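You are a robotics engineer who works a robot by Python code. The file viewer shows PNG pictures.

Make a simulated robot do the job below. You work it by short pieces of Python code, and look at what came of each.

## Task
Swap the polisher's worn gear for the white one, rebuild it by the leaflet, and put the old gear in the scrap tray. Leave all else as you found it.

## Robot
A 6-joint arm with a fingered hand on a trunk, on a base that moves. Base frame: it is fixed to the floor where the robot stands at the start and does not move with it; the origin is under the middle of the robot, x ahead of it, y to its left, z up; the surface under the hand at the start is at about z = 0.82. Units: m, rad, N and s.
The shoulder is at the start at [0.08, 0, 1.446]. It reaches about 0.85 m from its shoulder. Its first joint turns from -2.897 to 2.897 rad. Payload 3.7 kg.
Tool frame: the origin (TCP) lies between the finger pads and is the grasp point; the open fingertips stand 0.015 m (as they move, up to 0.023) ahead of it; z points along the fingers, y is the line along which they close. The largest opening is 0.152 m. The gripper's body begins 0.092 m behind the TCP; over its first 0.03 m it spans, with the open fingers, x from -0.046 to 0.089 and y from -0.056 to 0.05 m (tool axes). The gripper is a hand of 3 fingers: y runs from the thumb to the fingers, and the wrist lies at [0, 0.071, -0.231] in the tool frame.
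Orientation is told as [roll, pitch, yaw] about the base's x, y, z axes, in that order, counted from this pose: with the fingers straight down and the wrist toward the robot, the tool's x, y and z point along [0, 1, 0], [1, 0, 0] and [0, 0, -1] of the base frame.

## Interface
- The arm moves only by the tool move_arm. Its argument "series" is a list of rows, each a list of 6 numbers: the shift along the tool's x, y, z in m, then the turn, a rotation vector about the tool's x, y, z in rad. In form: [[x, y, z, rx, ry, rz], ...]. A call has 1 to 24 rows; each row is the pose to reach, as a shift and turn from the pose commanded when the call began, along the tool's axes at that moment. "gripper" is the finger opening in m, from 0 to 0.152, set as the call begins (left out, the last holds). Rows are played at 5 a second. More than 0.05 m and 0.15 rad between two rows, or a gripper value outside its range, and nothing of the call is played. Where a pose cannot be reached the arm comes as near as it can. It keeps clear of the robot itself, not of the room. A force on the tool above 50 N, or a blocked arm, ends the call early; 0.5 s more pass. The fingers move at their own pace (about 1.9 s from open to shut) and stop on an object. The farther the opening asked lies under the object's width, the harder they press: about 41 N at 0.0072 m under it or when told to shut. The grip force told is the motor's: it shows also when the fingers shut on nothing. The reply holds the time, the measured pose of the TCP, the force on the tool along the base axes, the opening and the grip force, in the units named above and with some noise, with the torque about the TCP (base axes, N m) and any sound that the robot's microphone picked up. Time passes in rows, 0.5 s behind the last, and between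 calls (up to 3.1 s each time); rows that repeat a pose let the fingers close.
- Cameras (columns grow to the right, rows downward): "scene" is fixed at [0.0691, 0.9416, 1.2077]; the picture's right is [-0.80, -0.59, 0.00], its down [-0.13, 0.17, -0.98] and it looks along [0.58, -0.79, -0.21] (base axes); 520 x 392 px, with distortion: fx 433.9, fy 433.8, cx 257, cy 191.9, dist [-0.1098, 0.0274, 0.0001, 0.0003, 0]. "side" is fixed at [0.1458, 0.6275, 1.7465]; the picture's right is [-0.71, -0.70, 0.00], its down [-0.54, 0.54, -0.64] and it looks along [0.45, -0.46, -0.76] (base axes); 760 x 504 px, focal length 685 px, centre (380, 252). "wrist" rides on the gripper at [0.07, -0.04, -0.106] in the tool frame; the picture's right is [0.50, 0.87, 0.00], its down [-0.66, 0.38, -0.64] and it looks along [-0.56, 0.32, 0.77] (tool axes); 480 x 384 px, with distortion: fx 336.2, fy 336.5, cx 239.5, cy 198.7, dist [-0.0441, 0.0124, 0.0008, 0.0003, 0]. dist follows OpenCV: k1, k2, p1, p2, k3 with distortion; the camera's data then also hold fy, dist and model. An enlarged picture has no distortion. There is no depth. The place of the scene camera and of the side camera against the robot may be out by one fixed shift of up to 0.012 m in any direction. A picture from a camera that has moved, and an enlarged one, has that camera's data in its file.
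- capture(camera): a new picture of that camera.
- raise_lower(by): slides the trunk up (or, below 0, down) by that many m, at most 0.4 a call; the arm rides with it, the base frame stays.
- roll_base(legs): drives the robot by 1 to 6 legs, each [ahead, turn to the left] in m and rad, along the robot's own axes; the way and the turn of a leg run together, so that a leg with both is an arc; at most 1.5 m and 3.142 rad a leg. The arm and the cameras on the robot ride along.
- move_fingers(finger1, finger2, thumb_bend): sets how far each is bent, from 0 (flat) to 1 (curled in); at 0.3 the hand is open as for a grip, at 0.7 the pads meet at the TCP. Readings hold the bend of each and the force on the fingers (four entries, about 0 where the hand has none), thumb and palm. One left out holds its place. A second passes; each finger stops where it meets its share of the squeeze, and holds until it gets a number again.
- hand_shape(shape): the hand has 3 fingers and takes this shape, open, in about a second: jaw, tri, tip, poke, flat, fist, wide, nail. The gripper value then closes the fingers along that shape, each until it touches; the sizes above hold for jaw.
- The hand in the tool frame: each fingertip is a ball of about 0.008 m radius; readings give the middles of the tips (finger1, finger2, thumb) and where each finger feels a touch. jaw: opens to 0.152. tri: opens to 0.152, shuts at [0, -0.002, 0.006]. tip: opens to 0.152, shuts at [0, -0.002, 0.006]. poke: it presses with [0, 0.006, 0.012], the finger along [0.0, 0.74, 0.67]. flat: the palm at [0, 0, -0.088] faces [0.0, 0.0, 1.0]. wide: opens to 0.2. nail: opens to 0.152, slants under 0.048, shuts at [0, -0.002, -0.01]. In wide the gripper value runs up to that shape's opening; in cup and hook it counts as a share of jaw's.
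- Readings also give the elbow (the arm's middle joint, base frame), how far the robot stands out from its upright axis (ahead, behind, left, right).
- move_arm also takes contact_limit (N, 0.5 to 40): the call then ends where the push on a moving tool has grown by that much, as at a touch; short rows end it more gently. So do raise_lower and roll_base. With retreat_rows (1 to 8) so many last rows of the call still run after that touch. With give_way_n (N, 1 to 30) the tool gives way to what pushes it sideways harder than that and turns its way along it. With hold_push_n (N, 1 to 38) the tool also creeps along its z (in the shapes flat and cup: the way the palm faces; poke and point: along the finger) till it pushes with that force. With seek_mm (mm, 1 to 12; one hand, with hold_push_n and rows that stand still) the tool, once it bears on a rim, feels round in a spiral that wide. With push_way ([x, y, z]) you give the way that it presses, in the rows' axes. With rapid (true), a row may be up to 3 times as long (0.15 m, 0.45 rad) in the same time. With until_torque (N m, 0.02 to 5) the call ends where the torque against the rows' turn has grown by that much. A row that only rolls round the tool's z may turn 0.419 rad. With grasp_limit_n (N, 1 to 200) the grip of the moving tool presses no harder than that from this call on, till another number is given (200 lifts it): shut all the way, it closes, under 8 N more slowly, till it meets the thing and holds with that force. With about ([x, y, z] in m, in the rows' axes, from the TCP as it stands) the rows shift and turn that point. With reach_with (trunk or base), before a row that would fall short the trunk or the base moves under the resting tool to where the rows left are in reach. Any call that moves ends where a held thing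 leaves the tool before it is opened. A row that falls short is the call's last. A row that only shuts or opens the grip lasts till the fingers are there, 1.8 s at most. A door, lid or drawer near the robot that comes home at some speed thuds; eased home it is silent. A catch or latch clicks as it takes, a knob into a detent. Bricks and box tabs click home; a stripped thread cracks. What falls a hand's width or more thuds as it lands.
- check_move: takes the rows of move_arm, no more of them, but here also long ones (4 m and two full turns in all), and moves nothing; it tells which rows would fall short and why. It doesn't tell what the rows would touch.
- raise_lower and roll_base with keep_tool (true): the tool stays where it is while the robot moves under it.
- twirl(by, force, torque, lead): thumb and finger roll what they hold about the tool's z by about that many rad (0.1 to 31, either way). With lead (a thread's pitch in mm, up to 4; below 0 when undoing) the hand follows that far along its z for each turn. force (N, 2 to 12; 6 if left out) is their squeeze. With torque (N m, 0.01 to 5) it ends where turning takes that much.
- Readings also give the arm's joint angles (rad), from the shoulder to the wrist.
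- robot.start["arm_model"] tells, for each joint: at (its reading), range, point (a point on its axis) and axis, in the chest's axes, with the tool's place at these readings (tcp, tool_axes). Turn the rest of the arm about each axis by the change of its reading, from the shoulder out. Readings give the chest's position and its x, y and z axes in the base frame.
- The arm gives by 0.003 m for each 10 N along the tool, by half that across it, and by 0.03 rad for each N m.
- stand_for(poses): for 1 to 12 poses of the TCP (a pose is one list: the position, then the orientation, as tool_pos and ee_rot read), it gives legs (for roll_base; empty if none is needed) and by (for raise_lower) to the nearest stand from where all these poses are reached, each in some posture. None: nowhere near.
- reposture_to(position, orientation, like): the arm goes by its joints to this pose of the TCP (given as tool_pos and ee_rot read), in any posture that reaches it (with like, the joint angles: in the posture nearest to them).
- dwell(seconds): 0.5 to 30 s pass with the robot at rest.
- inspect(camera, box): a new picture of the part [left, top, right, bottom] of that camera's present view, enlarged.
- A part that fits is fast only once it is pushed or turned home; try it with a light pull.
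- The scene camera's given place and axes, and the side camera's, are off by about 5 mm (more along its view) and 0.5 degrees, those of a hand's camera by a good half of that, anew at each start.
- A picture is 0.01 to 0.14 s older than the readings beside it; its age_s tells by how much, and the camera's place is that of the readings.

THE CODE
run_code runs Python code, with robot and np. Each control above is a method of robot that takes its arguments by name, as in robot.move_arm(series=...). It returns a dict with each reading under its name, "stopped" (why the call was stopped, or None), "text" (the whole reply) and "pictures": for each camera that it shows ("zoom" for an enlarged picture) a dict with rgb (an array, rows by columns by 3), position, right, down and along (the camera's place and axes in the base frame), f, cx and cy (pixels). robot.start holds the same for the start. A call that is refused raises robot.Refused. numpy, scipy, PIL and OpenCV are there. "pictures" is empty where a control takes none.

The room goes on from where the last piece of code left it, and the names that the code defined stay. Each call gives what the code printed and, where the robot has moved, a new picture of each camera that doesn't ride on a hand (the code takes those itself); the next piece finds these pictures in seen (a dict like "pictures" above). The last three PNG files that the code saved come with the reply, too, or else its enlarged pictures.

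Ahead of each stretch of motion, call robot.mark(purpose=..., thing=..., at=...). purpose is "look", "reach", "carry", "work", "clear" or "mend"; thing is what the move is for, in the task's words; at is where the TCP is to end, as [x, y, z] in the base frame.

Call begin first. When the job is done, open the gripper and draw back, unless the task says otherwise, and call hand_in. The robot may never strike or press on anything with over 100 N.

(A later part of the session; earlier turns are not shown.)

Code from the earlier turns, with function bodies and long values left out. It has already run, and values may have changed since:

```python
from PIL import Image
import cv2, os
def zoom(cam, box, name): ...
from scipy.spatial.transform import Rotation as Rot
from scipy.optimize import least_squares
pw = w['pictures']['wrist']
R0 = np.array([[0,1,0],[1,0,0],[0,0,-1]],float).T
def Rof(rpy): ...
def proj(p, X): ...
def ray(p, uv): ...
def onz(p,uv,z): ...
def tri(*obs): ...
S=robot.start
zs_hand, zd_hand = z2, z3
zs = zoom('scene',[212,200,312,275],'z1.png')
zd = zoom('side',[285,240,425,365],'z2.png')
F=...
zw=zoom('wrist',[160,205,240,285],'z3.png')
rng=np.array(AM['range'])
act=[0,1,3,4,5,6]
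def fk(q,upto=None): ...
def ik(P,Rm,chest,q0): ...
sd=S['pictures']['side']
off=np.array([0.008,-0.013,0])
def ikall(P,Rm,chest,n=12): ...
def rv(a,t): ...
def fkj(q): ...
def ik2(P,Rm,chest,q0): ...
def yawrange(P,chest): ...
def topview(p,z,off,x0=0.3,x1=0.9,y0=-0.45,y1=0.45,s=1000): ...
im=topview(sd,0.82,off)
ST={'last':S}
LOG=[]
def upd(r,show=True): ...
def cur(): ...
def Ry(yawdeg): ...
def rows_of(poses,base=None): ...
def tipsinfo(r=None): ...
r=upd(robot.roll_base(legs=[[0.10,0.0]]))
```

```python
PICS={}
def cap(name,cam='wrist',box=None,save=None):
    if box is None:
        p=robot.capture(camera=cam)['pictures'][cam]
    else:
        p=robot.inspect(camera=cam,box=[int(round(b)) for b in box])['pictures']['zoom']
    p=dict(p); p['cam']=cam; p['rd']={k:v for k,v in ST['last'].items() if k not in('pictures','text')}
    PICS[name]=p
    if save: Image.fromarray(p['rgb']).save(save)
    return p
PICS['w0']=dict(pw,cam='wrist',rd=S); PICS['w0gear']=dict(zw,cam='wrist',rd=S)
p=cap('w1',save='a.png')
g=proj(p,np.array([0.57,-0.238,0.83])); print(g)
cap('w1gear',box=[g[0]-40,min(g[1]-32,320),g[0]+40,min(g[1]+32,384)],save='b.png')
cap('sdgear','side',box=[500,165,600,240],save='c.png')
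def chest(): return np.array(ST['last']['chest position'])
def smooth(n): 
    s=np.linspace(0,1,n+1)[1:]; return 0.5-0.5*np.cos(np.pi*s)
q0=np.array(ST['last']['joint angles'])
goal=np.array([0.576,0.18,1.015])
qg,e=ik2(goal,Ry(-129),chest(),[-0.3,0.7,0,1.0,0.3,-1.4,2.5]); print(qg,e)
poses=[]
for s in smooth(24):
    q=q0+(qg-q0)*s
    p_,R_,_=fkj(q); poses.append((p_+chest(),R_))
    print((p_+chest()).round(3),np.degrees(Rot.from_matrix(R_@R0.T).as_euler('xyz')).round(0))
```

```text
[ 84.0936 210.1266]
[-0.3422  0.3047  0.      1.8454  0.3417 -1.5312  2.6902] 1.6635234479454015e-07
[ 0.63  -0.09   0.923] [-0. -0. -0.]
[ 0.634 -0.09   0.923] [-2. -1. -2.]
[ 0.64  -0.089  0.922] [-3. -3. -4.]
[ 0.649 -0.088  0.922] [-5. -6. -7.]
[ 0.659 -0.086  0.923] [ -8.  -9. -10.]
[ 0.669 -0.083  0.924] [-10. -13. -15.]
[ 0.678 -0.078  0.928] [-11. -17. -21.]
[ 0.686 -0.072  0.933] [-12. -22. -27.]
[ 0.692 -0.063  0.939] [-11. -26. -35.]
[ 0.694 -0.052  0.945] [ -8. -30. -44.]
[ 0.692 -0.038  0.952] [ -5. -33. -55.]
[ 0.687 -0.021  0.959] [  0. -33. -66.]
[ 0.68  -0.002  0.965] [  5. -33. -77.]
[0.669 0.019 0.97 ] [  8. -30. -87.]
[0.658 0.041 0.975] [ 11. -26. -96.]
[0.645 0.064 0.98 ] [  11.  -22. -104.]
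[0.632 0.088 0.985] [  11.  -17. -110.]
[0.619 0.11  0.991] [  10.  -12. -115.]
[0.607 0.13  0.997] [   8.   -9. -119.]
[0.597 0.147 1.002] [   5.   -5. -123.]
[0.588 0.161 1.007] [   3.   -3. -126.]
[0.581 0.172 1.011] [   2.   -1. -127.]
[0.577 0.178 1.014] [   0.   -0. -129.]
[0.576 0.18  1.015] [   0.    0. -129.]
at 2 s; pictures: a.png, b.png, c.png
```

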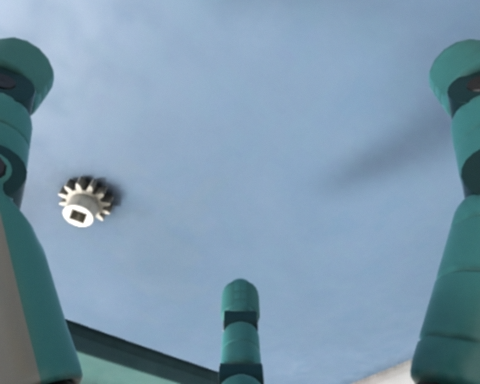

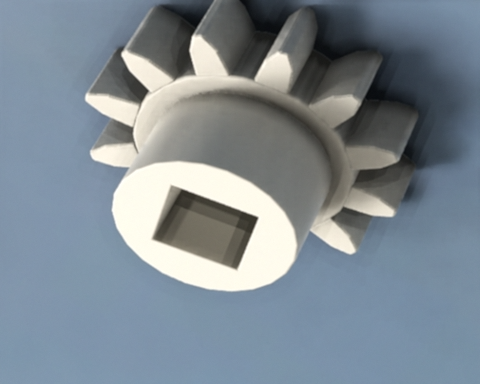

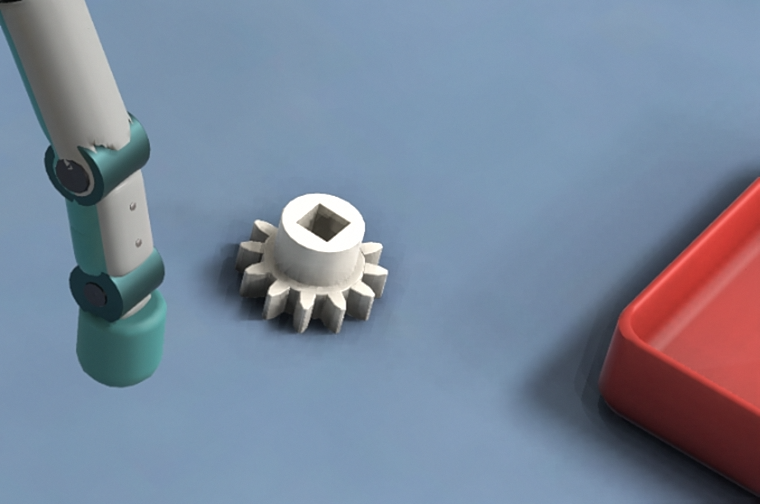

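```python
from scipy.interpolate import CubicSpline, PchipInterpolator
def simik(poses,q=None,ch=None,show=False):
    q=np.array(ST['last']['joint angles']) if q is None else q; ch=chest() if ch is None else ch
    worst=9
    for P,R in poses:
        q,e=ik2(P,R,ch,q); m=min((q[act]-rng[act,0]).min(),(rng[act,1]-q[act]).min()) if e<1e-3 else -e
        worst=min(worst,m)
        if show: print(P.round(3),q.round(2),round(m,3))
    return worst,q
P0,_=cur()
poses=[]
for s in smooth(24):
    b=np.array([(1-s)**3,3*s*(1-s)**2,3*s*s*(1-s),s**3])
    P=b@np.array([P0,P0+[0.02,0.03,0.02],[0.60,0.06,1.03],goal])
    poses.append((P,Rof([0,np.radians(-12)*np.sin(np.pi*s),np.radians(-129*s)])))
print(simik(poses,show=True))
rows=rows_of(poses)
print(robot.check_move(series=rows)['text'])
```

```text
[ 0.629 -0.09   0.924] [ 0.17  0.86  0.    0.46 -0.11 -2.01 -0.17] -0.008
[ 0.63  -0.089  0.925] [ 0.17  0.85  0.    0.51 -0.1  -2.04 -0.15] -0.029
[ 0.631 -0.087  0.926] [ 0.18  0.82  0.    0.58 -0.06 -2.07 -0.1 ] -0.058
[ 0.632 -0.083  0.929] [ 0.18  0.78  0.    0.66 -0.02 -2.1  -0.03] -0.092
[ 0.633 -0.078  0.932] [ 0.18  0.74  0.    0.76  0.04 -2.13  0.07] -0.127
[ 0.634 -0.072  0.936] [ 0.17  0.7   0.    0.87  0.11 -2.16  0.19] -0.157
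[ 0.633 -0.063  0.942] [ 0.16  0.66  0.    0.98  0.18 -2.19  0.34] -0.179
[ 0.632 -0.052  0.949] [ 0.15  0.61  0.    1.09  0.26 -2.2   0.52] -0.189
[ 0.63  -0.039  0.956] [ 0.12  0.57  0.    1.19  0.34 -2.19  0.71] -0.185
[ 0.628 -0.024  0.965] [ 0.09  0.54  0.    1.29  0.41 -2.17  0.92] -0.168
[ 0.624 -0.007  0.974] [ 0.06  0.51  0.    1.37  0.47 -2.15  1.13] -0.138
[0.619 0.011 0.983] [ 0.02  0.49  0.    1.44  0.51 -2.11  1.34] -0.099
[0.614 0.031 0.991] [-0.02  0.47  0.    1.51  0.54 -2.06  1.53] -0.052
[0.608 0.051 0.999] [-0.06  0.46  0.    1.56  0.56 -2.    1.72] 0.003
[0.603 0.071 1.005] [-0.1   0.44  0.    1.61  0.57 -1.95  1.9 ] 0.062
[0.597 0.091 1.01 ] [-0.13  0.42  0.    1.66  0.56 -1.88  2.05] 0.126
[0.592 0.11  1.013] [-0.17  0.4   0.    1.71  0.54 -1.82  2.2 ] 0.191
[0.588 0.128 1.016] [-0.21  0.38  0.    1.75  0.51 -1.75  2.32] 0.255
[0.584 0.143 1.017] [-0.24  0.36  0.    1.78  0.48 -1.69  2.43] 0.316
[0.581 0.156 1.017] [-0.27  0.34  0.    1.81  0.44 -1.64  2.52] 0.37
[0.579 0.166 1.016] [-0.3   0.33  0.    1.83  0.4  -1.59  2.59] 0.41
[0.577 0.174 1.016] [-0.32  0.31  0.    1.84  0.37 -1.56  2.65] 0.356
[0.576 0.178 1.015] [-0.34  0.31  0.    1.84  0.35 -1.54  2.68] 0.323
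[0.576 0.18  1.015] [-0.34  0.3   0.    1.85  0.34 -1.53  2.69] 0.312
(np.float64(-0.1892315047095794), array([-0.3422,  0.3047,  0.    ,  1.8454,  0.3417, -1.5312,  2.6902]))
would fall short: row 3, 4, 5, 6, 7, 8, 9, 10, 11, 12, 13, 14, 15, 16, 17, 18, 19, 20, 21, 22, 23, 24 (row 3: joint 5 at its end (1 is at the shoulder); short by 0.003 m and 0.052 rad; another posture of the arm reaches the last pose; with reach_with the robot looks for a place from which the rows are in reach)
fingertips at the last pose, as now bent (base frame): [[0.607, 0.102, 1.008], [0.493, 0.193, 1.008], [0.629, 0.246, 1.008]]
at 2 s; pictures: scene, side
```

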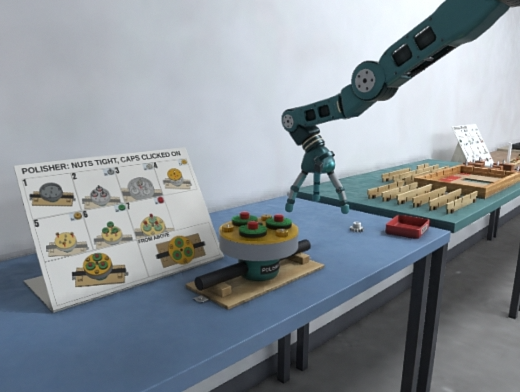

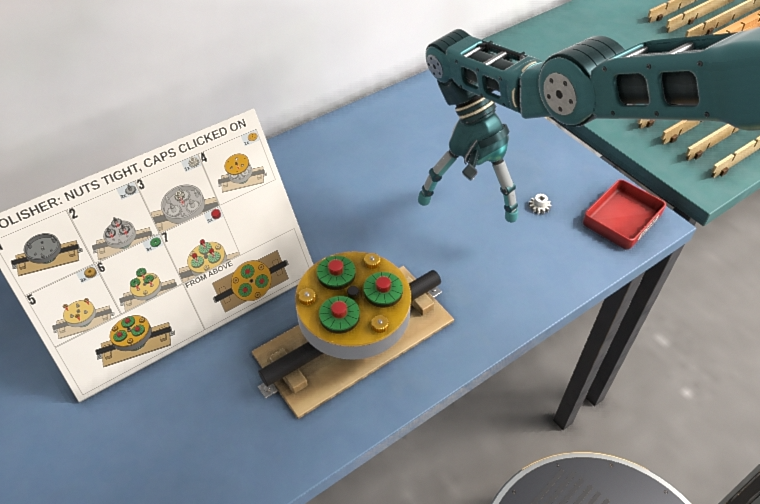

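```python
def mk(t,pw_):
    poses=[]
    u=np.linspace(0,1,25)[1:]; ss=0.6*smooth(24)+0.4*u
    for s in ss:
        b=np.array([(1-s)**3,3*s*(1-s)**2,3*s*s*(1-s),s**3])
        P=b@np.array([P0,P0+[0.04,0.02,0.005],[0.61,0.06,1.03],goal])
        poses.append((P,Rof([0,np.radians(-t)*np.sin(np.pi*s**pw_),np.radians(-129*s)])))
    return poses
def steps(poses):
    L=[cur()]+poses
    return max(np.linalg.norm(a[0]-b[0]) for a,b in zip(L,L[1:])), max(Rot.from_matrix(a[1].T@b[1]).magnitude() for a,b in zip(L,L[1:]))
for t in (20,24,28):
    for pw_ in (1,0.85): print(t,pw_,simik(mk(t,pw_))[0],steps(mk(t,pw_)))
poses=mk(24,0.85); rows=rows_of(poses)
c=robot.check_move(series=rows); print(c['text'])
if 'would fall short' not in c['text'] and steps(poses)[1]<0.15:
    r=upd(robot.move_arm(series=rows,gripper=0.036)); print(r['text'])
    cap('h1',save='a.png')
```

```text
20 1 -0.12415298155292165 (np.float64(0.020071329636554506), 0.1258013570339461)
20 0.85 -0.11949328997978981 (np.float64(0.020071329636554506), 0.1265067787541222)
24 1 -0.11985447070575272 (np.float64(0.020071329636554506), 0.1258514188018306)
24 0.85 -0.11640327791532856 (np.float64(0.020071329636554506), 0.1270776674381201)
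28 1 -0.1182720240623647 (np.float64(0.020071329636554506), 0.12609398684199324)
28 0.85 -0.11441881158289036 (np.float64(0.020071329636554506), 0.12810828607126407)
would fall short: row 2, 3, 4, 5, 6, 7, 8, 9, 10, 11, 12, 13, 14, 15, 16, 17, 18, 19, 20, 21, 22, 23, 24 (row 2: joint 5 at its end (1 is at the shoulder); short by 0.004 m and 0.105 rad; another posture of the arm reaches the last pose; with reach_with the robot looks for a place from which the rows are in reach)
fingertips at the last pose, as now bent (base frame): [[0.607, 0.102, 1.008], [0.493, 0.193, 1.008], [0.629, 0.246, 1.008]]
at 2 s; pictures: scene, side
```

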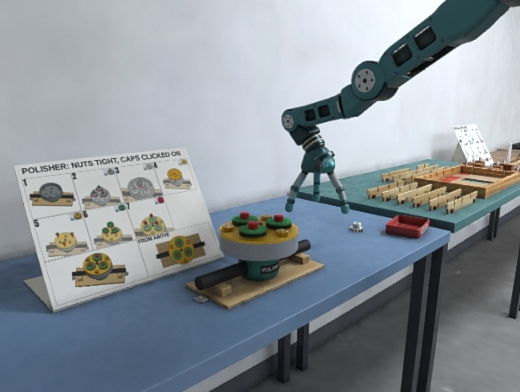

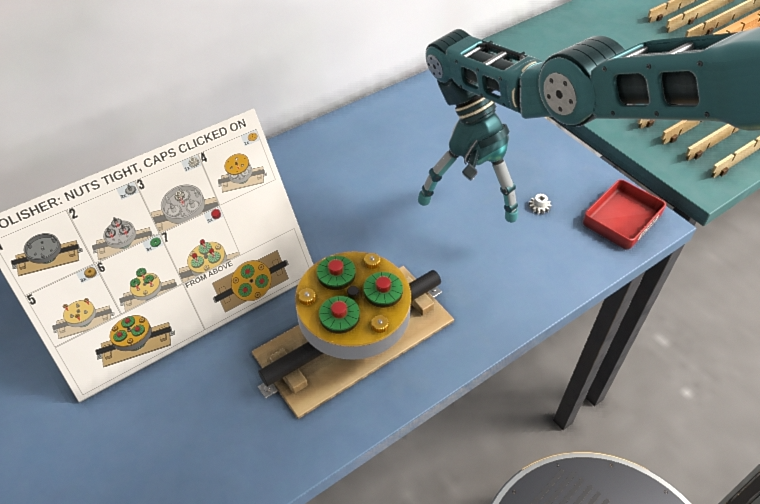

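```python
def clipq(poses,lim=-1.985):
    q=np.array(ST['last']['joint angles']); ch=chest(); out=[]
    for P,R in poses:
        for it in range(6):
            q,e=ik2(P,R,ch,q)
            if q[5]>=lim-0.003: break
            qq=q.copy(); qq[5]=lim; _,R,_=fkj(qq)
        out.append((P,R))
    return out
poses=clipq(mk(0,1))
print(simik(poses),steps(poses),[int(np.degrees(np.arccos(-R[2,2]))) for P,R in poses])
rows=rows_of(poses)
c=robot.check_move(series=rows); print(c['text'])
if 'would fall short' not in c['text'] and steps(poses)[1]<0.15:
    r=upd(robot.move_arm(series=rows,gripper=0.036)); print(r['text'])
    cap('h1',save='a.png')
```

```text
code17:12: RuntimeWarning: invalid value encountered in arccos
  print(simik(poses),steps(poses),[int(np.degrees(np.arccos(-R[2,2]))) for P,R in poses])
Traceback (most recent call last):
  File "code17", line 12, in <module>
    print(simik(poses),steps(poses),[int(np.degrees(np.arccos(-R[2,2]))) for P,R in poses])
                                     ~~~^^^^^^^^^^^^^^^^^^^^^^^^^^^^^^^^
ValueError: cannot convert float NaN to integer
at 2 s; pictures: none, as the robot has not moved
```

```python
print(simik(poses),steps(poses),[int(np.degrees(np.arccos(min(1,-R[2,2])))) for P,R in poses])
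rows=rows_of(poses)
c=robot.check_move(series=rows); print(c['text'])
if 'would fall short' not in c['text'] and steps(poses)[1]<0.15:
    r=upd(robot.move_arm(series=rows,gripper=0.036)); print(r['text'])
    cap('h1',save='a.png')
```

```text
(np.float64(-11.101892465863369), array([-0.3422, 12.8711,  0.    ,  1.8454,  0.3417, -1.5312, -3.593 ])) (np.float64(0.020071329636554506), 2.825780491701584) [0, 0, 0, 0, 0, 0, 0, 0, 159, 0, 0, 0, 0, 0, 0, 0, 0, 0, 0, 0, 0, 0, 0, 0]
would fall short: row 8, 9, 10, 11, 12, 13, 14 (row 8: joint 5 at its end (1 is at the shoulder); short by 0.013 m and 0.105 rad; another posture of the arm reaches the last pose; with reach_with the robot looks for a place from which the rows are in reach)
fingertips at the last pose, as now bent (base frame): [[0.607, 0.102, 1.008], [0.493, 0.193, 1.008], [0.629, 0.246, 1.008]]
at 2 s; pictures: scene, side
```

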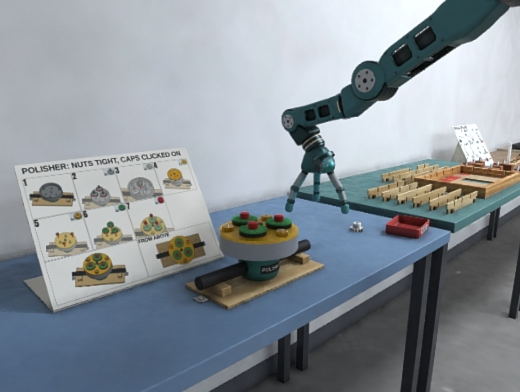

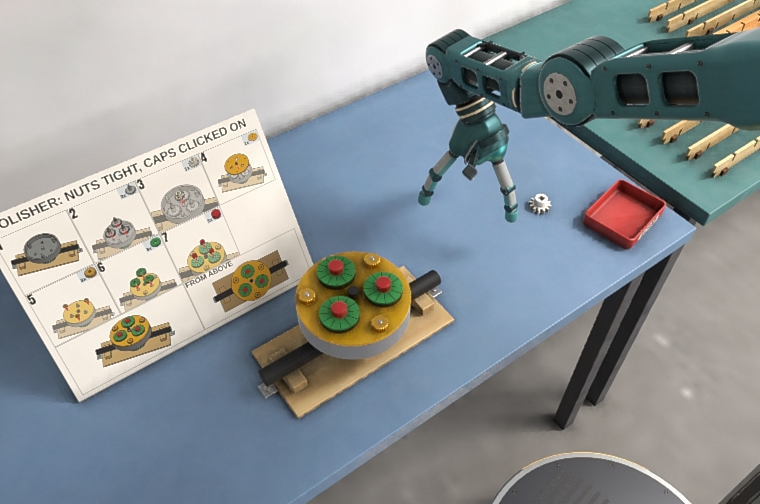

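```python
def mk(t,pw_):
    poses=[]
    u=np.linspace(0,1,25)[1:]; ss=0.6*smooth(24)+0.4*u
    for s in ss:
        b=np.array([(1-s)**3,3*s*(1-s)**2,3*s*s*(1-s),s**3])
        P=b@np.array([P0,P0+[0.05,0.02,0.0],[0.62,0.06,1.03],goal])
        poses.append((P,Rot.from_rotvec([0,np.radians(-t)*np.sin(np.pi*s**pw_),0]).as_matrix()@Ry(-129*s)))
    return poses
best=None
for t in (12,16,20,24):
    for pw_ in (1,0.85):
        m=simik(mk(t,pw_))[0]; st=steps(mk(t,pw_)); print(t,pw_,m,st)
        if best is None and m>0.002 and st[1]<0.149: best=(t,pw_)
print(best)
if best:
    poses=mk(*best); rows=rows_of(poses)
    c=robot.check_move(series=rows); print(c['text'])
    if 'would fall short' not in c['text']:
        r=upd(robot.move_arm(series=rows,gripper=0.036)); print(r['text'])
        cap('h1',save='a.png')
```

```text
12 1 -0.10725062045477562 (np.float64(0.020293427320080732), 0.12572850433361518)
12 0.85 -0.10593387561380796 (np.float64(0.020293427320080732), 0.12598305803669907)
16 1 -0.10482190422752202 (np.float64(0.020293427320080732), 0.12576038258301397)
16 0.85 -0.1020516784479164 (np.float64(0.020293427320080732), 0.12621245325522285)
20 1 -0.1019049114180226 (np.float64(0.020293427320080732), 0.12580135703394607)
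20 0.85 -0.10011586869495304 (np.float64(0.020293427320080732), 0.1265067787541221)
24 1 -0.09948638598398807 (np.float64(0.020293427320080732), 0.12585141880183065)
24 0.85 -0.10009432980467681 (np.float64(0.020293427320080732), 0.12707766743812002)
None
at 2 s; pictures: none, as the robot has not moved
```

```python
print(simik(mk(20,0.85),show=True))
```

```text
[ 0.632 -0.089  0.924] [ 0.18  0.81  0.    0.6  -0.09 -2.06 -0.15] -0.049
[ 0.635 -0.087  0.924] [ 0.18  0.76  0.    0.7  -0.05 -2.08 -0.1 ] -0.072
[ 0.638 -0.084  0.925] [ 0.19  0.72  0.    0.79  0.   -2.09 -0.03] -0.087
[ 0.641 -0.08   0.927] [ 0.19  0.68  0.    0.88  0.06 -2.1   0.05] -0.096
[ 0.644 -0.075  0.93 ] [ 0.2   0.64  0.    0.97  0.13 -2.11  0.15] -0.1
[ 0.646 -0.068  0.934] [ 0.2   0.6   0.    1.06  0.21 -2.11  0.25] -0.098
[ 0.648 -0.06   0.938] [ 0.2   0.56  0.    1.15  0.3  -2.1   0.38] -0.09
[ 0.648 -0.05   0.944] [ 0.2   0.52  0.    1.24  0.38 -2.08  0.51] -0.076
[ 0.647 -0.038  0.951] [ 0.19  0.48  0.    1.33  0.46 -2.06  0.65] -0.053
[ 0.645 -0.024  0.959] [ 0.18  0.44  0.    1.41  0.54 -2.03  0.8 ] -0.023
[ 0.642 -0.009  0.967] [ 0.16  0.4   0.    1.49  0.61 -1.99  0.96] 0.015
[0.638 0.007 0.975] [ 0.14  0.37  0.    1.57  0.67 -1.95  1.13] 0.06
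[0.633 0.025 0.983] [ 0.1   0.34  0.    1.63  0.7  -1.9   1.3 ] 0.111
[0.627 0.042 0.991] [ 0.07  0.32  0.    1.7   0.72 -1.84  1.46] 0.165
[0.621 0.06  0.998] [ 0.03  0.3   0.    1.75  0.72 -1.79  1.63] 0.22
[0.614 0.078 1.004] [-0.02  0.29  0.    1.79  0.7  -1.73  1.79] 0.273
[0.608 0.096 1.009] [-0.07  0.28  0.    1.82  0.67 -1.69  1.95] 0.32
[0.602 0.112 1.012] [-0.12  0.28  0.    1.85  0.62 -1.65  2.09] 0.362
[0.596 0.127 1.015] [-0.17  0.28  0.    1.86  0.57 -1.61  2.23] 0.396
[0.59  0.141 1.016] [-0.21  0.28  0.    1.87  0.52 -1.58  2.35] 0.422
[0.586 0.154 1.016] [-0.25  0.29  0.    1.87  0.46 -1.56  2.46] 0.443
[0.582 0.164 1.016] [-0.29  0.29  0.    1.86  0.42 -1.55  2.55] 0.448
[0.579 0.173 1.016] [-0.32  0.3   0.    1.85  0.38 -1.54  2.63] 0.372
[0.576 0.18  1.015] [-0.34  0.3   0.    1.85  0.34 -1.53  2.69] 0.312
(np.float64(-0.10011586869495304), array([-0.3422,  0.3047,  0.    ,  1.8454,  0.3417, -1.5312,  2.6902]))
at 2 s; pictures: none, as the robot has not moved
```

```python
q=np.array(ST['last']['joint angles']); poses=[]
for i,(P,R) in enumerate(mk(14,0.85)):
    q,e=ik2(P,R,chest(),q); qq=q.copy()
    lim=-2.005+0.04*min(1,(i+1)/4); 
    qq[5]=np.logaddexp(q[5]*30,lim*30)/30 if i<20 else q[5]
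    p_,R_,_=fkj(qq); poses.append((p_+chest(),R_))
print(simik(poses),steps(poses)); print(np.array([p for p,_ in poses]).round(3).tolist())
rows=rows_of(poses)
c=robot.check_move(series=rows); print(c['text'])
if 'would fall short' not in c['text'] and steps(poses)[1]<0.15:
    r=upd(robot.move_arm(series=rows,gripper=0.036)); print(r['text'])
    cap('h1',save='a.png')
```

```text
(np.float64(0.020056753198370636), array([-0.3422,  0.3047,  0.    ,  1.8454,  0.3417, -1.5312,  2.6902])) (np.float64(0.02247519348592775), 0.12442156924731666)
[[0.644, -0.091, 0.921], [0.652, -0.09, 0.921], [0.661, -0.089, 0.921], [0.67, -0.086, 0.923], [0.676, -0.081, 0.927], [0.68, -0.074, 0.932], [0.682, -0.066, 0.938], [0.682, -0.055, 0.945], [0.678, -0.041, 0.953], [0.671, -0.026, 0.961], [0.66, -0.01, 0.969], [0.648, 0.008, 0.976], [0.636, 0.025, 0.984], [0.628, 0.042, 0.991], [0.621, 0.06, 0.998], [0.614, 0.078, 1.004], [0.608, 0.096, 1.009], [0.602, 0.112, 1.012], [0.596, 0.127, 1.015], [0.59, 0.141, 1.016], [0.586, 0.154, 1.016], [0.582, 0.164, 1.016], [0.579, 0.173, 1.016], [0.576, 0.18, 1.015]]
every row is in reach
fingertips at the last pose, as now bent (base frame): [[0.607, 0.102, 1.008], [0.493, 0.193, 1.008], [0.629, 0.246, 1.008]]
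t 7.2 stop None pos [0.5762 0.1801 1.0151] rot [   0.1    0.2 -128.9] F [0.2, 0.1, 0.7] T [-0.02, -0.02, -0.04] w 0.0361 gf 0.0 ff [0.1, 0.1, 0.1] {}
clock: 7.2
tool_pos: [0.5762, 0.1801, 1.0151]
ee_rot: [0.002, 0.003, -2.25]
contact_force: [0.2, 0.1, 0.7]
wrist_torque: [-0.02, -0.02, -0.04]
grip_width: 0.0361
gripper_force: 0.0
shape: jaw
bend: [0.61, 0.61, 0.6]
finger forces: [0.1, 0.1, 0.1, 0.0, 0.0, 0.0]
fingertips: [[0.0215, 0.0133, 0.0059], [-0.0225, 0.0125, 0.0053], [0.0003, -0.0265, 0.0062]]
joint angles: [-0.342, 0.3, 0.0, 1.85, 0.344, -1.529, 2.688]
elbow: [0.3052, 0.0446, 1.1315]
joints allow a turn about the tool's z of: [0.175, -1.047]
trunk travel left (down, up): [-0.807, 0.033]
robot x, y, heading: [0.0984, -0.0009, 0.001]
stands out: [0.585, 0.268, 0.304, 0.304]
chest position: [0.1003, -0.0003, 1.4462]
chest axes: [[1.0, 0.0, -0.0001], [0.0, 1.0, 0.0], [0.0001, 0.0, 1.0]]
at 7 s; pictures: scene, side, a.png
```

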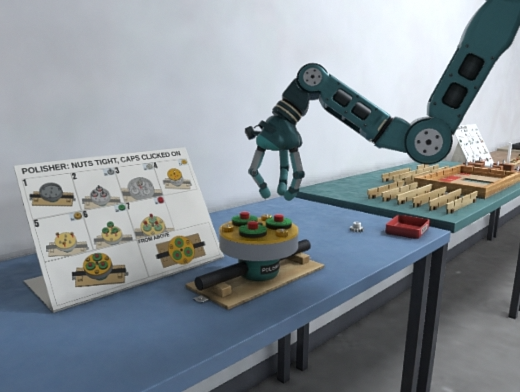

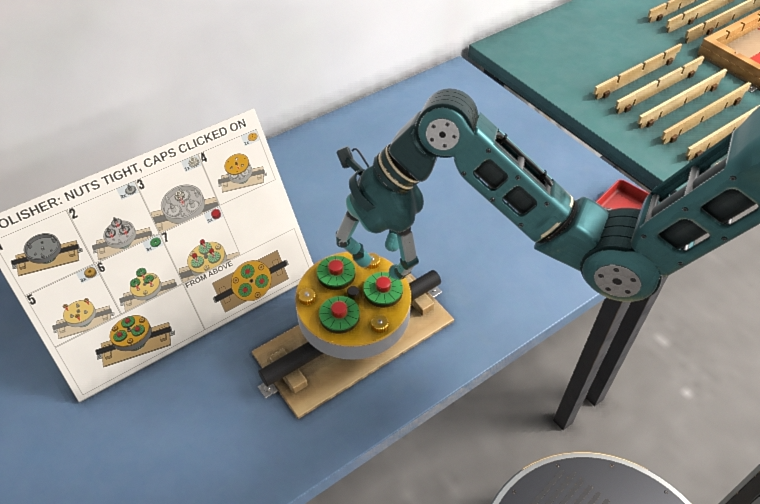

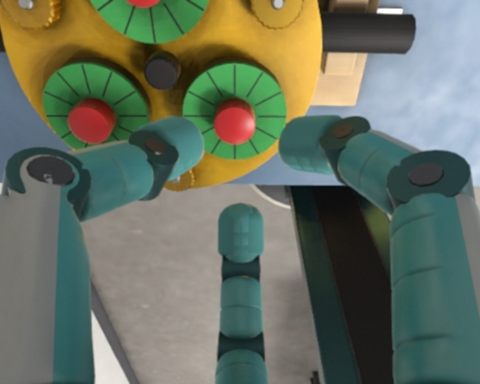

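```python
p=cap('h1z',box=[130,0,370,192],save='a.png')
p2=cap('h1z2',box=[0,0,240,192],save='b.png')
ps=cap('h1sc','scene',box=[215,165,335,255],save='c.png')
r=ST['last']; tips=np.array(r['tool_pos'])+np.array(r['fingertips'])@Rof(r['ee_rot']).T
print(proj(p,tips),proj(p2,tips),proj(ps,tips),proj(PICS['h1'],tips))
```

```text
[[330.4614 306.2995]
 [215.6041 445.9337]
 [100.4292 298.5612]] [[588.9224 307.2881]
 [475.4436 445.2464]
 [361.6511 299.6427]] [[282.7065 101.9426]
 [308.4617 118.9947]
 [219.1483 115.1409]] [[296.3638 152.4447]
 [237.8173 223.7153]
 [179.1571 148.5258]]
at 7 s; pictures: a.png, b.png, c.png
```

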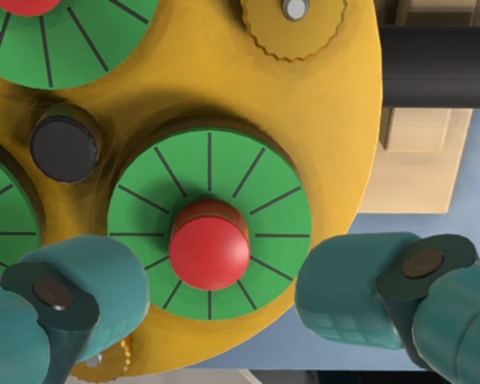

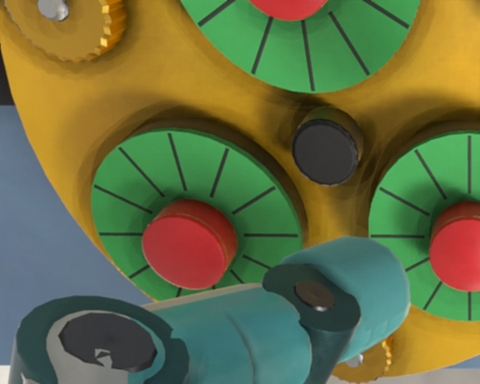

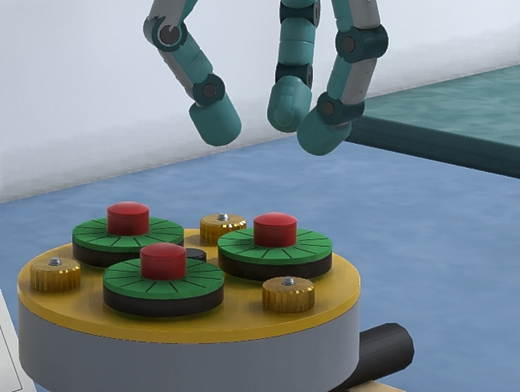

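```python
PICS['zs']=dict(zs,cam='scene'); PICS['zd']=dict(zd,cam='side'); PICS['zsh']=dict(zs_hand,cam='scene',rd=S); PICS['zdh']=dict(zd_hand,cam='side',rd=S)
CAL={'scene':np.zeros(6),'side':np.zeros(6),'wrist':np.zeros(6)}
CW=np.array([0.07,-0.04,-0.106])
def cal(p,c=None):
    c=CAL[p['cam']] if c is None else c
    A=np.stack([p['right'],p['down'],p['along']],1)
    A2=A@Rot.from_rotvec(c[3:]).as_matrix()
    q=dict(p); q['position']=p['position']+A@c[:3]; q['right'],q['down'],q['along']=A2.T
    return q
def tipsW(rd): return np.array(rd['tool_pos'])+np.array(rd['fingertips'])@Rof(rd['ee_rot']).T
OBS=[]
for k,(a,b) in F.items(): OBS+= [('zs',k,a,1.5),('zd',k,b,1.5)]
OBS+=[('h1z','capC',(209,252),1.5),('h1z','knob',(63,149.5),1.5),('h1z','n3',(295.5,8),1.5),('h1z2','capA',(186,248),1.5),('h1z2','n1',(50,9),2),
      ('h1z','padC',(209.5,235.5),1),('zs','padC',(346,106),2),('zd','padC',(493.5,193),1.5),
      ('w0gear','gtop',(225.5,260.5),1.5),('w1gear','gtop',(204.5,227),1.5),('sdgear','gtop',(323,222.5),1.5),('zsh','gtop',(292,357),1.5)]
TOBS=[('zsh',0,(123,316),4),('zsh',1,(245,261),4),('zsh',2,(412,325),4),('zdh',0,(113,343),5),('zdh',2,(556,430),5),
      ('h1sc',0,(287,112),3),('h1sc',1,(317,137),3),('h1sc',2,(221,128),3),
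      ('h1',0,(300,147),3),('h1',1,(241,221),3),('h1',2,(183,146),3),('w0',1,(240.7,295),2),('w0',0,(455,68),4),('w0',2,(27,67),4)]
def bundle(OBS,TOBS,X0,show=True):
    names=sorted(set(o[1] for o in OBS)); cams=['scene','side','wrist']
    sig={'scene':np.r_[[0.008]*3,[0.009]*3],'side':np.r_[[0.008]*3,[0.009]*3],'wrist':np.r_[[0.002]*3,[0.004]*3]}
    def f(x):
        C={c:x[6*i:6*i+6] for i,c in enumerate(cams)}; X={n:x[18+3*i:21+3*i] for i,n in enumerate(names)}
        cp={k:cal(PICS[k],C[PICS[k]['cam']]) for k in set([o[0] for o in OBS]+[o[0] for o in TOBS])}
        res=[C[c]/sig[c] for c in cams]
        res+=[(proj(cp[k],X[n])-np.array(uv))/s for k,n,uv,s in OBS]
        res+=[(proj(cp[k],tipsW(PICS[k]['rd'])[i])-np.array(uv))/s for k,i,uv,s in TOBS]
        return np.concatenate(res)
    x0=np.r_[np.concatenate([CAL[c] for c in cams]),np.concatenate([X0.get(n,np.array([0.6,0.2,0.94])) for n in names])]
    s=least_squares(f,x0,x_scale=0.001)
    cov=np.linalg.inv(s.jac.T@s.jac); sd_=np.sqrt(np.diag(cov))
    for i,c in enumerate(cams): CAL[c]=s.x[6*i:6*i+6]; print(c,CAL[c],sd_[6*i:6*i+6]) if show else 0
    X={n:s.x[18+3*i:21+3*i] for i,n in enumerate(names)}
    if show:
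        for i,n in enumerate(names): print(n,X[n],sd_[18+3*i:21+3*i])
        print('res',s.fun[18:].round(1))
    return X
X=bundle(OBS,TOBS,{'gtop':np.array([0.57,-0.24,0.84])})
```

```text
scene [ 0.0454 -0.0057 -0.0507  0.0101 -0.0407  0.068 ] [0.0037 0.0041 0.0051 0.0041 0.0036 0.0048]
side [-0.0366  0.0974  0.1165  0.1215  0.0476  0.0561] [0.0032 0.0038 0.0041 0.0041 0.0035 0.0041]
wrist [ 0.     -0.0063  0.006  -0.0605 -0.0105  0.004 ] [0.0007 0.0006 0.0008 0.0032 0.0033 0.0025]
capA [0.6064 0.2328 1.0022] [0.0006 0.0006 0.0008]
capB [0.5871 0.2507 0.9667] [0.0011 0.0011 0.0012]
capC [0.5719 0.1834 0.9675] [0.0006 0.0005 0.0008]
gtop [ 0.5711 -0.2404  0.8474] [0.0006 0.0009 0.0009]
knob [0.5997 0.2143 0.9571] [0.0006 0.0006 0.0008]
n1 [0.6399 0.26   0.9608] [0.0007 0.0007 0.0009]
n2 [0.625  0.147  0.9541] [0.0012 0.0013 0.0013]
n3 [0.5968 0.157  0.8873] [0.0006 0.0006 0.0011]
padC [0.5719 0.1843 0.9579] [0.0006 0.0005 0.0008]
res [ 18.  -29.6   2.   18.7  -0.2  -0.    0.2   0.   -7.9   0.2   1.1   2.1  15.5  -4.6  -6.8   4.2   3.1   0.1  -2.2  -0.3 -18.2  49.2   6.2 -42.3
   0.8  -5.2  -3.6   4.2   3.3   1.9   2.6  -0.4  -4.7  17.8  -4.3 -10.2  -1.8  -3.1   1.6   0.5  -5.8  -2.1   0.3   2.5   0.1  -5.3   1.2   4.6
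  -0.1   6.4   3.9 -14.   -1.4   0.4  -1.7  -1.   -5.6  -4.5   1.4   2.4   8.   -3.7  -5.7   5.6  -8.4   2.4  -4.3   6.    1.   -0.2   0.1  -0.8
  -1.3  -1.    1.1  -3.8   5.2  -1.3  -4.1  -0.6]
at 7 s; pictures: none, as the robot has not moved
```

```python
OBS=[(k,{'n3':'n2'}.get(n,n) if k=='h1z' else ({'capA':'capB'}.get(n,n) if k=='h1z2' else n),uv,s) for k,n,uv,s in OBS]
for c in CAL: CAL[c]=np.zeros(6)
X=bundle(OBS,TOBS,{'gtop':np.array([0.57,-0.24,0.84])})
```

```text
scene [-0.0022 -0.0033  0.0067  0.0031  0.0001  0.0051] [0.0032 0.0039 0.0048 0.0042 0.0033 0.005 ]
side [-0.0033 -0.0046  0.0068  0.0045  0.0076 -0.0061] [0.0041 0.0047 0.0042 0.0045 0.0038 0.0039]
wrist [-0.001   0.0014 -0.0002  0.0008  0.0009  0.0036] [0.0007 0.0007 0.0008 0.0033 0.0034 0.0025]
capA [0.6452 0.2112 0.9625] [0.0011 0.0011 0.0012]
capB [0.5872 0.2587 0.9607] [0.0007 0.0007 0.0008]
capC [0.5741 0.1835 0.9615] [0.0006 0.0006 0.0008]
gtop [ 0.5682 -0.2303  0.846 ] [0.0006 0.0009 0.0009]
knob [0.6022 0.2177 0.9473] [0.0006 0.0006 0.0009]
n1 [0.6443 0.2697 0.9491] [0.0007 0.0008 0.001 ]
n2 [0.6253 0.1552 0.9492] [0.0006 0.0005 0.0009]
n3 [0.537  0.2273 0.9474] [0.001  0.0011 0.0012]
padC [0.5734 0.1838 0.95  ] [0.0006 0.0005 0.0008]
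res [-0.1 -0.   0.1  0.  -0.8  0.6 -0.4 -0.6 -0.5  0.5 -0.2 -0.2  0.7 -0.2  0.3  0.5  0.  -0.7  0.2  0.8  0.1  0.  -0.1 -0.   0.4 -0.5 -0.4  0.5  0.3
  0.4  0.2 -0.2  0.  -0.3  0.5  0.7 -0.5 -0.5 -0.3  0.1  0.1  0.9  0.4 -0.8 -0.2  0.6  0.2 -0.6  0.2 -0.1  0.1 -0.3  0.6  0.9 -0.2  0.8 -0.8  0.2
  1.  -0.1 -1.5 -0.2  0.2  0.5 -1.1 -2.1  0.9 -0.2 -0.5  0.7 -0.4 -0.  -0.5 -0.2  0.1 -1.1  0.3  0.5 -0.3  0.7]
at 7 s; pictures: none, as the robot has not moved
```

```python
def path(wps,speed=0.16,wspeed=0.55,minrows=2,round_=0.02,base=None,ease=True):
    """wps: list of (P, yaw_deg or R). Polyline with rounded corners and an eased speed."""
    P0,Rc=base if base is not None else cur()
    Ps=[P0]+[np.array(w[0],float) for w in wps]; Rs=[Rc]+[w[1] if isinstance(w[1],np.ndarray) else Ry(w[1]) for w in wps]
    rvs=[Rot.from_matrix(R@Rc.T).as_rotvec() for R in Rs]
    V=np.c_[np.array(Ps),np.array(rvs)]
    pts=[V[0]]
    for i in range(1,len(V)-1):
        l0=np.linalg.norm(V[i,:3]-V[i-1,:3]); l1=np.linalg.norm(V[i+1,:3]-V[i,:3])
        rr=round_[i-1] if hasattr(round_,'__len__') else round_
        a=V[i]+(V[i-1]-V[i])*min(0.5,rr/max(l0,1e-6)); b=V[i]+(V[i+1]-V[i])*min(0.5,rr/max(l1,1e-6))
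        for t in np.linspace(0,1,12): pts.append((1-t)**2*a+2*t*(1-t)*V[i]+t*t*b)
    pts.append(V[-1]); pts=np.array(pts)
    dt=np.maximum(np.linalg.norm(np.diff(pts[:,:3],axis=0),axis=1)/speed,np.linalg.norm(np.diff(pts[:,3:],axis=0),axis=1)/wspeed)+1e-9
    T=np.r_[0,np.cumsum(dt)]
    n=int(max(minrows,np.ceil(T[-1]*5*(1.25 if ease else 1)))); n=min(n,24)
    u=np.linspace(0,1,n+1)[1:]; s=(0.55*smooth(n)+0.45*u) if ease else u
    out=np.stack([np.interp(s*T[-1],T,pts[:,k]) for k in range(6)],1)
    return [(o[:3],Rot.from_rotvec(o[3:]).as_matrix()@Rc) for o in out]
def run(poses,show=True,check=True,**kw):
    rows=rows_of(poses)
    if check:
        c=robot.check_move(series=rows)['text']
        if 'would fall short' in c: print('NOT MOVED',c); raise RuntimeError('short')
    r=upd(robot.move_arm(series=rows,**kw),show)
    ex=[l for l in r['text'].split('\n') if not l.startswith(('clock','tool_pos','ee_rot','contact_force','wrist_torque','grip_width','gripper_force','shape','bend','finger forces','fingertips','joint','elbow','trunk','robot x','stands','chest'))]
    if ex: print('   ',ex)
    return r
def go(wps,**kw):
    pk={k:kw.pop(k) for k in ('speed','wspeed','minrows','round_','ease') if k in kw}
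    return run(path(wps,**pk),**kw)
robot.mark(purpose='reach',thing='first red cap',at=[0.574,0.1835,0.965])
r=go([((0.574,0.1835,0.969),-129)],speed=0.08,gripper=0.032)
print(tipsinfo())
p=cap('h2',save='a.png'); cap('h2z',box=[160,110,320,238],save='b.png'); cap('h2sc','scene',box=[245,190,315,243],save='c.png')
```

```text
t 8.5 stop None pos [0.5736 0.1832 0.9681] rot [  -0.2   -0.2 -128.9] F [-0.4, -0.2, -0.5] T [-0.01, -0.01, -0.04] w 0.0304 gf 0.0 ff [0.0, 0.0, 0.1] {}
(array([-0.0007,  0.0002]), np.float64(0.024286328526329632), array([0.0064, 0.006 , 0.0067]), array([0.5729, 0.1835, 0.9617]))
at 8 s; pictures: scene, side, a.png, b.png, c.png
```

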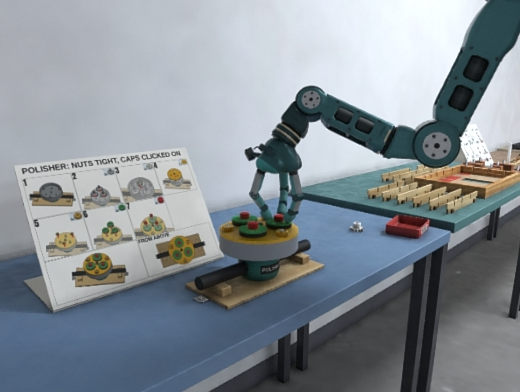

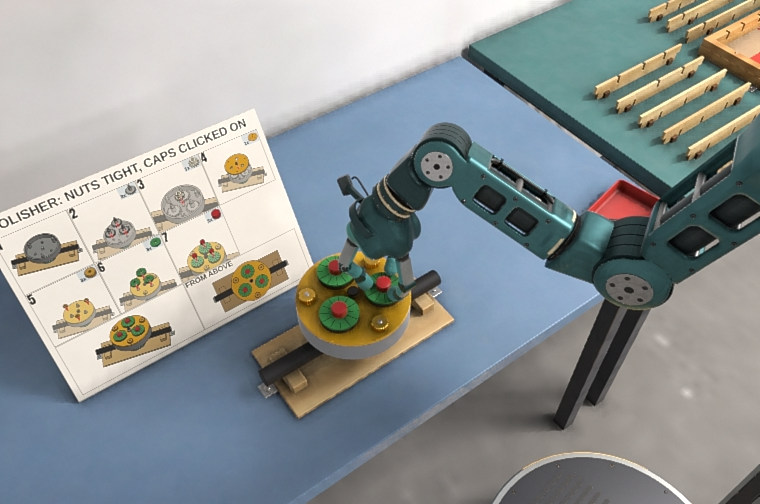

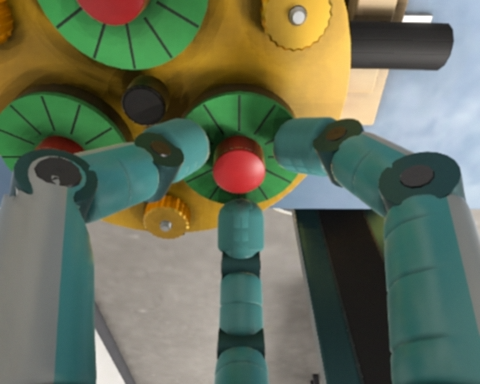

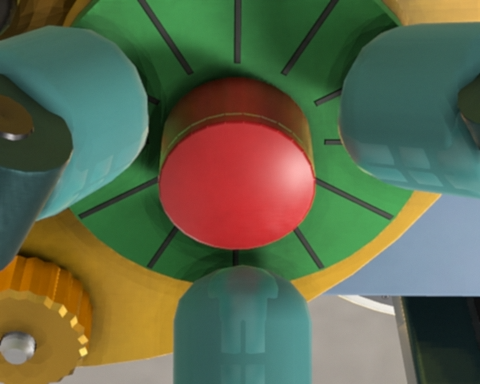

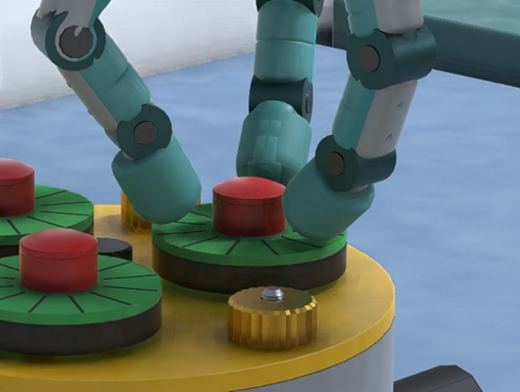

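```python
cap('h2a',box=[230,0,350,96],save='a.png'); cap('h2b',box=[100,50,220,146],save='b.png'); cap('h2c',box=[110,170,230,266],save='c.png')
for k in ('h2z','h2a','h2b','h2c'): print(k,{n:proj(cal(PICS[k]),X[n]).round(1) for n in ('capC','padC','n2','n3','knob')})
print(proj(cal(PICS['h2sc']),tipsW(ST['last'])),proj(cal(PICS['h2z']),tipsW(ST['last'])))
```

```text
h2z {'capC': array([240.3, 175.8]), 'padC': array([238.4, 134.6]), 'n2': array([ 419.1, -292.7]), 'n3': array([ 27.4, 332.9]), 'knob': array([-45.5, -21.7])}
h2a {'capC': array([ 43.5, 665.1]), 'padC': array([ 40.9, 611.7]), 'n2': array([274.9,  58.3]), 'n3': array([-232.3,  868.5]), 'knob': array([-326.7,  409.2])}
h2b {'capC': array([557.2, 471.6]), 'padC': array([554.6, 417.6]), 'n2': array([ 791.1, -141.6]), 'n3': array([278.5, 677.1]), 'knob': array([183.1, 213. ])}
h2c {'capC': array([520.1,  -5. ]), 'padC': array([517.5, -59.8]), 'n2': array([ 757.7, -627.8]), 'n3': array([237.1, 203.8]), 'knob': array([ 140.2, -267.6])}
[[266.0582 166.8463]
 [314.705  201.6625]
 [171.0217 194.0728]] [[399.3628 100.9744]
 [242.4121 314.6422]
 [ 84.7833  99.8819]]
at 8 s; pictures: a.png, b.png, c.png
```

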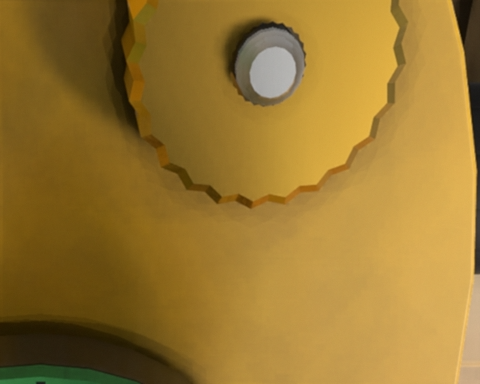

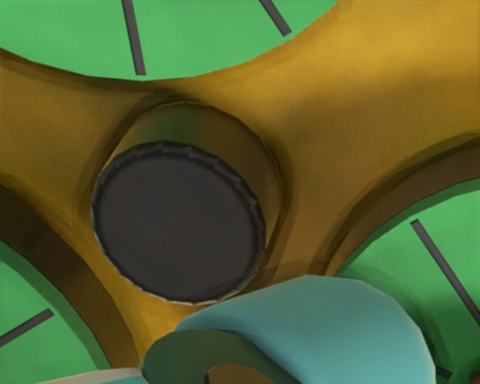

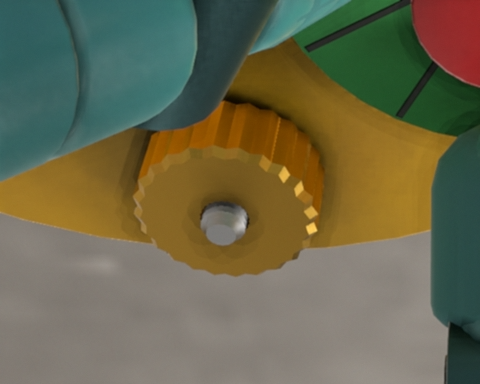

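```python
for k in ('h2','h2z','h2a','h2b','h2c','h1','h1z','h1z2'):
    p=PICS[k]; rd=p['rd']; R_=Rof(rd['ee_rot'])
    print(k,p['position'],p['right'],p['along'],R_.T@(p['position']-np.array(rd['tool_pos'])),R_.T@p['along'],R_.T@p['right'])
for k in ('w0','w1'):
    p=PICS[k]; rd=p['rd']; R_=Rof(rd['ee_rot'])
    print(k,R_.T@(p['position']-np.array(rd['tool_pos'])),R_.T@p['along'],R_.T@p['right'])
for L in LOG:
    p_,R_,_=fkj(np.array(L['joint angles'])); print(p_+L['chest position'],L['tool_pos'],Rot.from_matrix(R_@R0.T).as_euler('xyz'),L['ee_rot'])
```

```text
h2 [0.6538 0.1708 1.0738] [-0.1548 -0.9879  0.0032] [-0.6398  0.0977 -0.7623] [ 0.0699 -0.0403 -0.1061] [-0.5569  0.3228  0.7653] [ 0.5001  0.8659 -0.0012]
h2z [0.6538 0.1708 1.0738] [-0.1548 -0.9879  0.0032] [-0.6398  0.0977 -0.7623] [ 0.0699 -0.0403 -0.1061] [-0.5569  0.3228  0.7653] [ 0.5001  0.8659 -0.0012]
h2a [0.6538 0.1708 1.0738] [-0.1548 -0.9879  0.0032] [-0.6398  0.0977 -0.7623] [ 0.0699 -0.0403 -0.1061] [-0.5569  0.3228  0.7653] [ 0.5001  0.8659 -0.0012]
h2b [0.6538 0.1708 1.0738] [-0.1548 -0.9879  0.0032] [-0.6398  0.0977 -0.7623] [ 0.0699 -0.0403 -0.1061] [-0.5569  0.3228  0.7653] [ 0.5001  0.8659 -0.0012]
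h2c [0.6538 0.1708 1.0738] [-0.1548 -0.9879  0.0032] [-0.6398  0.0977 -0.7623] [ 0.0699 -0.0403 -0.1061] [-0.5569  0.3228  0.7653] [ 0.5001  0.8659 -0.0012]
h1 [0.6564 0.1668 1.1199] [-0.1552 -0.9879 -0.0032] [-0.6335  0.102  -0.767 ] [ 0.071  -0.0403 -0.1045] [-0.5585  0.3209  0.7649] [0.4998 0.8662 0.0016]
h1z [0.6564 0.1668 1.1199] [-0.1552 -0.9879 -0.0032] [-0.6335  0.102  -0.767 ] [ 0.071  -0.0403 -0.1045] [-0.5585  0.3209  0.7649] [0.4998 0.8662 0.0016]
h1z2 [0.6564 0.1668 1.1199] [-0.1552 -0.9879 -0.0032] [-0.6335  0.102  -0.767 ] [ 0.071  -0.0403 -0.1045] [-0.5585  0.3209  0.7649] [0.4998 0.8662 0.0016]
w0 [ 0.0699 -0.0406 -0.1056] [-0.5553  0.3222  0.7667] [ 0.5018  0.8649 -0.    ]
w1 [ 0.0692 -0.0405 -0.1047] [-0.5556  0.3222  0.7665] [0.5024 0.8646 0.0007]
[ 0.6282 -0.0905  0.9234] [0.6289, -0.0904, 0.9238] [-0.0009  0.0009 -0.    ] [-0.001, -0.001, -0.002]
[0.5762 0.1802 1.0142] [0.5762, 0.1801, 1.0151] [ 0.0005  0.0029 -2.2494] [0.002, 0.003, -2.25]
[0.5744 0.1834 0.9686] [0.5736, 0.1832, 0.9681] [-0.0008 -0.0033 -2.2493] [-0.003, -0.004, -2.25]
at 8 s; pictures: none, as the robot has not moved
```

```python
AW=np.array([[0.5,0.8660254,0],[-0.6634139,0.3830222,-0.6427876],[-0.5566704,0.3213938,0.7660444]]).T
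def campose(p):
    A=np.stack([p['right'],p['down'],p['along']],1); R_=Rot.from_matrix(A@AW.T).as_matrix()
    return p['position']-R_@CW,R_
def eul(R_): return np.degrees(Rot.from_matrix(R_@R0.T).as_euler('xyz'))
for k in ('w0','w1','h1','h2'):
    P_,R_=campose(PICS[k]); print(k,P_,eul(R_))
def sync():
    p=robot.capture(camera='wrist')['pictures']['wrist']; ST['pose']=campose(p); ST['pose_t']=ST['last']['clock']; return ST['pose']
def cur():
    if ST.get('pose_t')!=ST['last']['clock']: sync()
    return ST['pose']
for ks,ref in ((('zsh','zdh','w0'),'w0'),(('h1sc','h1'),'h1'),(('h2sc','h2z','h2'),'h2')):
    P_,R_=campose(PICS[ref])
    for k in ks: PICS[k]['rd']=dict(PICS[k]['rd'],tool_pos=P_,ee_rot=np.radians(eul(R_)))
OBS+=[('h2z','capC',(237,186),3),('h2z','padC',(236.5,141.5),1.5),('h2a','n2',(272.5,72),1.5),('h2b','knob',(178,223),2),('h2c','n3',(222,232),2),('h1z','n3',(92,361),2.5),
      ('h2sc','capC',(249,186),2.5)]
TOBS+=[('h2sc',2,(168,192),4),('h2sc',1,(318,208),4)]
def bundle(OBS,TOBS,X0,eq=(),show=True,fix={}):
    names=sorted(set(o[1] for o in OBS)); cams=['scene','side','wrist']
    sig={'scene':np.r_[[0.008]*3,[0.009]*3],'side':np.r_[[0.008]*3,[0.009]*3],'wrist':np.r_[[0.002]*3,[0.004]*3]}
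    def f(x):
        C={c:x[6*i:6*i+6] for i,c in enumerate(cams)}; X={n:x[18+3*i:21+3*i] for i,n in enumerate(names)}
        cp={k:cal(PICS[k],C[PICS[k]['cam']]) for k in set([o[0] for o in OBS]+[o[0] for o in TOBS])}
        res=[C[c]/sig[c] for c in cams]
        res+=[(proj(cp[k],X[n])-np.array(uv))/s for k,n,uv,s in OBS]
        res+=[(proj(cp[k],tipsW(PICS[k]['rd'])[i])-np.array(uv))/s for k,i,uv,s in TOBS]
        res+=[np.atleast_1d(e(X)) for e in eq]
        return np.concatenate(res)
    x0=np.r_[np.concatenate([CAL[c] for c in cams]),np.concatenate([X0.get(n,np.array([0.6,0.2,0.94])) for n in names])]
    s=least_squares(f,x0,x_scale=0.001)
    cov=np.linalg.inv(s.jac.T@s.jac); sd_=np.sqrt(np.diag(cov))
    for i,c in enumerate(cams):
        CAL[c]=s.x[6*i:6*i+6]
        if show: print(c,CAL[c],sd_[6*i:6*i+6])
    X={n:s.x[18+3*i:21+3*i] for i,n in enumerate(names)}
    if show:
        for i,n in enumerate(names): print(n,X[n],sd_[18+3*i:21+3*i])
        rr=s.fun[18:]; L=list(OBS)+list(TOBS)
        print('big res',[(L[i][0],L[i][1],rr[2*i:2*i+2].round(1)) for i in range(len(L)) if np.abs(rr[2*i:2*i+2]).max()>1.5], 'eq',rr[2*len(L):].round(1))
    return X
EQ=[lambda X:np.array([X['capA'][2]-X['capC'][2],X['capB'][2]-X['capC'][2],X['n1'][2]-X['n2'][2],X['n3'][2]-X['n2'][2]])/0.0002,
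    lambda X:np.r_[(X['capA']+X['capB']+X['capC'])[:2]/3-X['knob'][:2],(X['n1']+X['n2']+X['n3'])[:2]/3-X['knob'][:2],X['capC'][:2]-X['padC'][:2]]/0.0003]
X=bundle(OBS,TOBS,X,EQ)
for n in ('capA','capB','capC','n1','n2','n3'):
    d=X[n]-X['knob']; print(n,np.hypot(*d[:2]),np.degrees(np.arctan2(d[1],d[0])))
```

```text
w0 [ 0.5294 -0.09    0.9226] [-0.005  -0.0308  0.008 ]
w1 [ 0.6285 -0.091   0.9225] [-0.0433 -0.0064  0.0446]
h1 [0.577  0.18   1.0138] [  -0.0172    0.2041 -128.9257]
h2 [0.5735 0.1834 0.9683] [  -0.1941   -0.3268 -128.905 ]
scene [-0.0051 -0.0076  0.012  -0.0018  0.0031  0.0017] [0.0028 0.0031 0.0044 0.0033 0.003  0.0038]
side [-0.0058 -0.0016  0.0097  0.0073  0.01   -0.0039] [0.0038 0.0043 0.004  0.0042 0.0036 0.0035]
wrist [-0.0005 -0.0008  0.0008 -0.0065 -0.0028  0.0005] [0.0006 0.0006 0.0007 0.0025 0.0028 0.0023]
capA [0.6455 0.2107 0.9615] [0.0007 0.0008 0.0006]
capB [0.5874 0.2585 0.9612] [0.0006 0.0006 0.0006]
capC [0.574  0.1839 0.9614] [0.0005 0.0005 0.0006]
gtop [ 0.5681 -0.2308  0.8455] [0.0006 0.0009 0.0009]
knob [0.6021 0.2179 0.9476] [0.0005 0.0005 0.0006]
n1 [0.6444 0.2692 0.9494] [0.0006 0.0007 0.0006]
n2 [0.625  0.1557 0.9495] [0.0005 0.0005 0.0006]
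n3 [0.5358 0.2292 0.9495] [0.0006 0.0005 0.0006]
padC [0.5738 0.184  0.9503] [0.0005 0.0004 0.0006]
big res [('zd', 'capB', array([-0.1, -1.6])), ('h1z', 'capC', array([-0.1,  2. ])), ('h1z', 'n2', array([-0.1,  1.5])), ('h1z2', 'capB', array([-0.3,  1.8]))] eq [ 0.4 -0.8 -0.4  0.3  0.6 -0.6 -1.3  0.5  0.7 -0.4]
capA 0.04393624235526871 -9.408611558828042
capB 0.04317126125978722 109.91292633801638
capC 0.044050809952966626 -129.57629676946127
n1 0.06643322091490148 50.51566282764412
n2 0.06620045338162739 -69.82119446229886
n3 0.06722992023856826 170.3369953274183
at 8 s; pictures: none, as the robot has not moved
```

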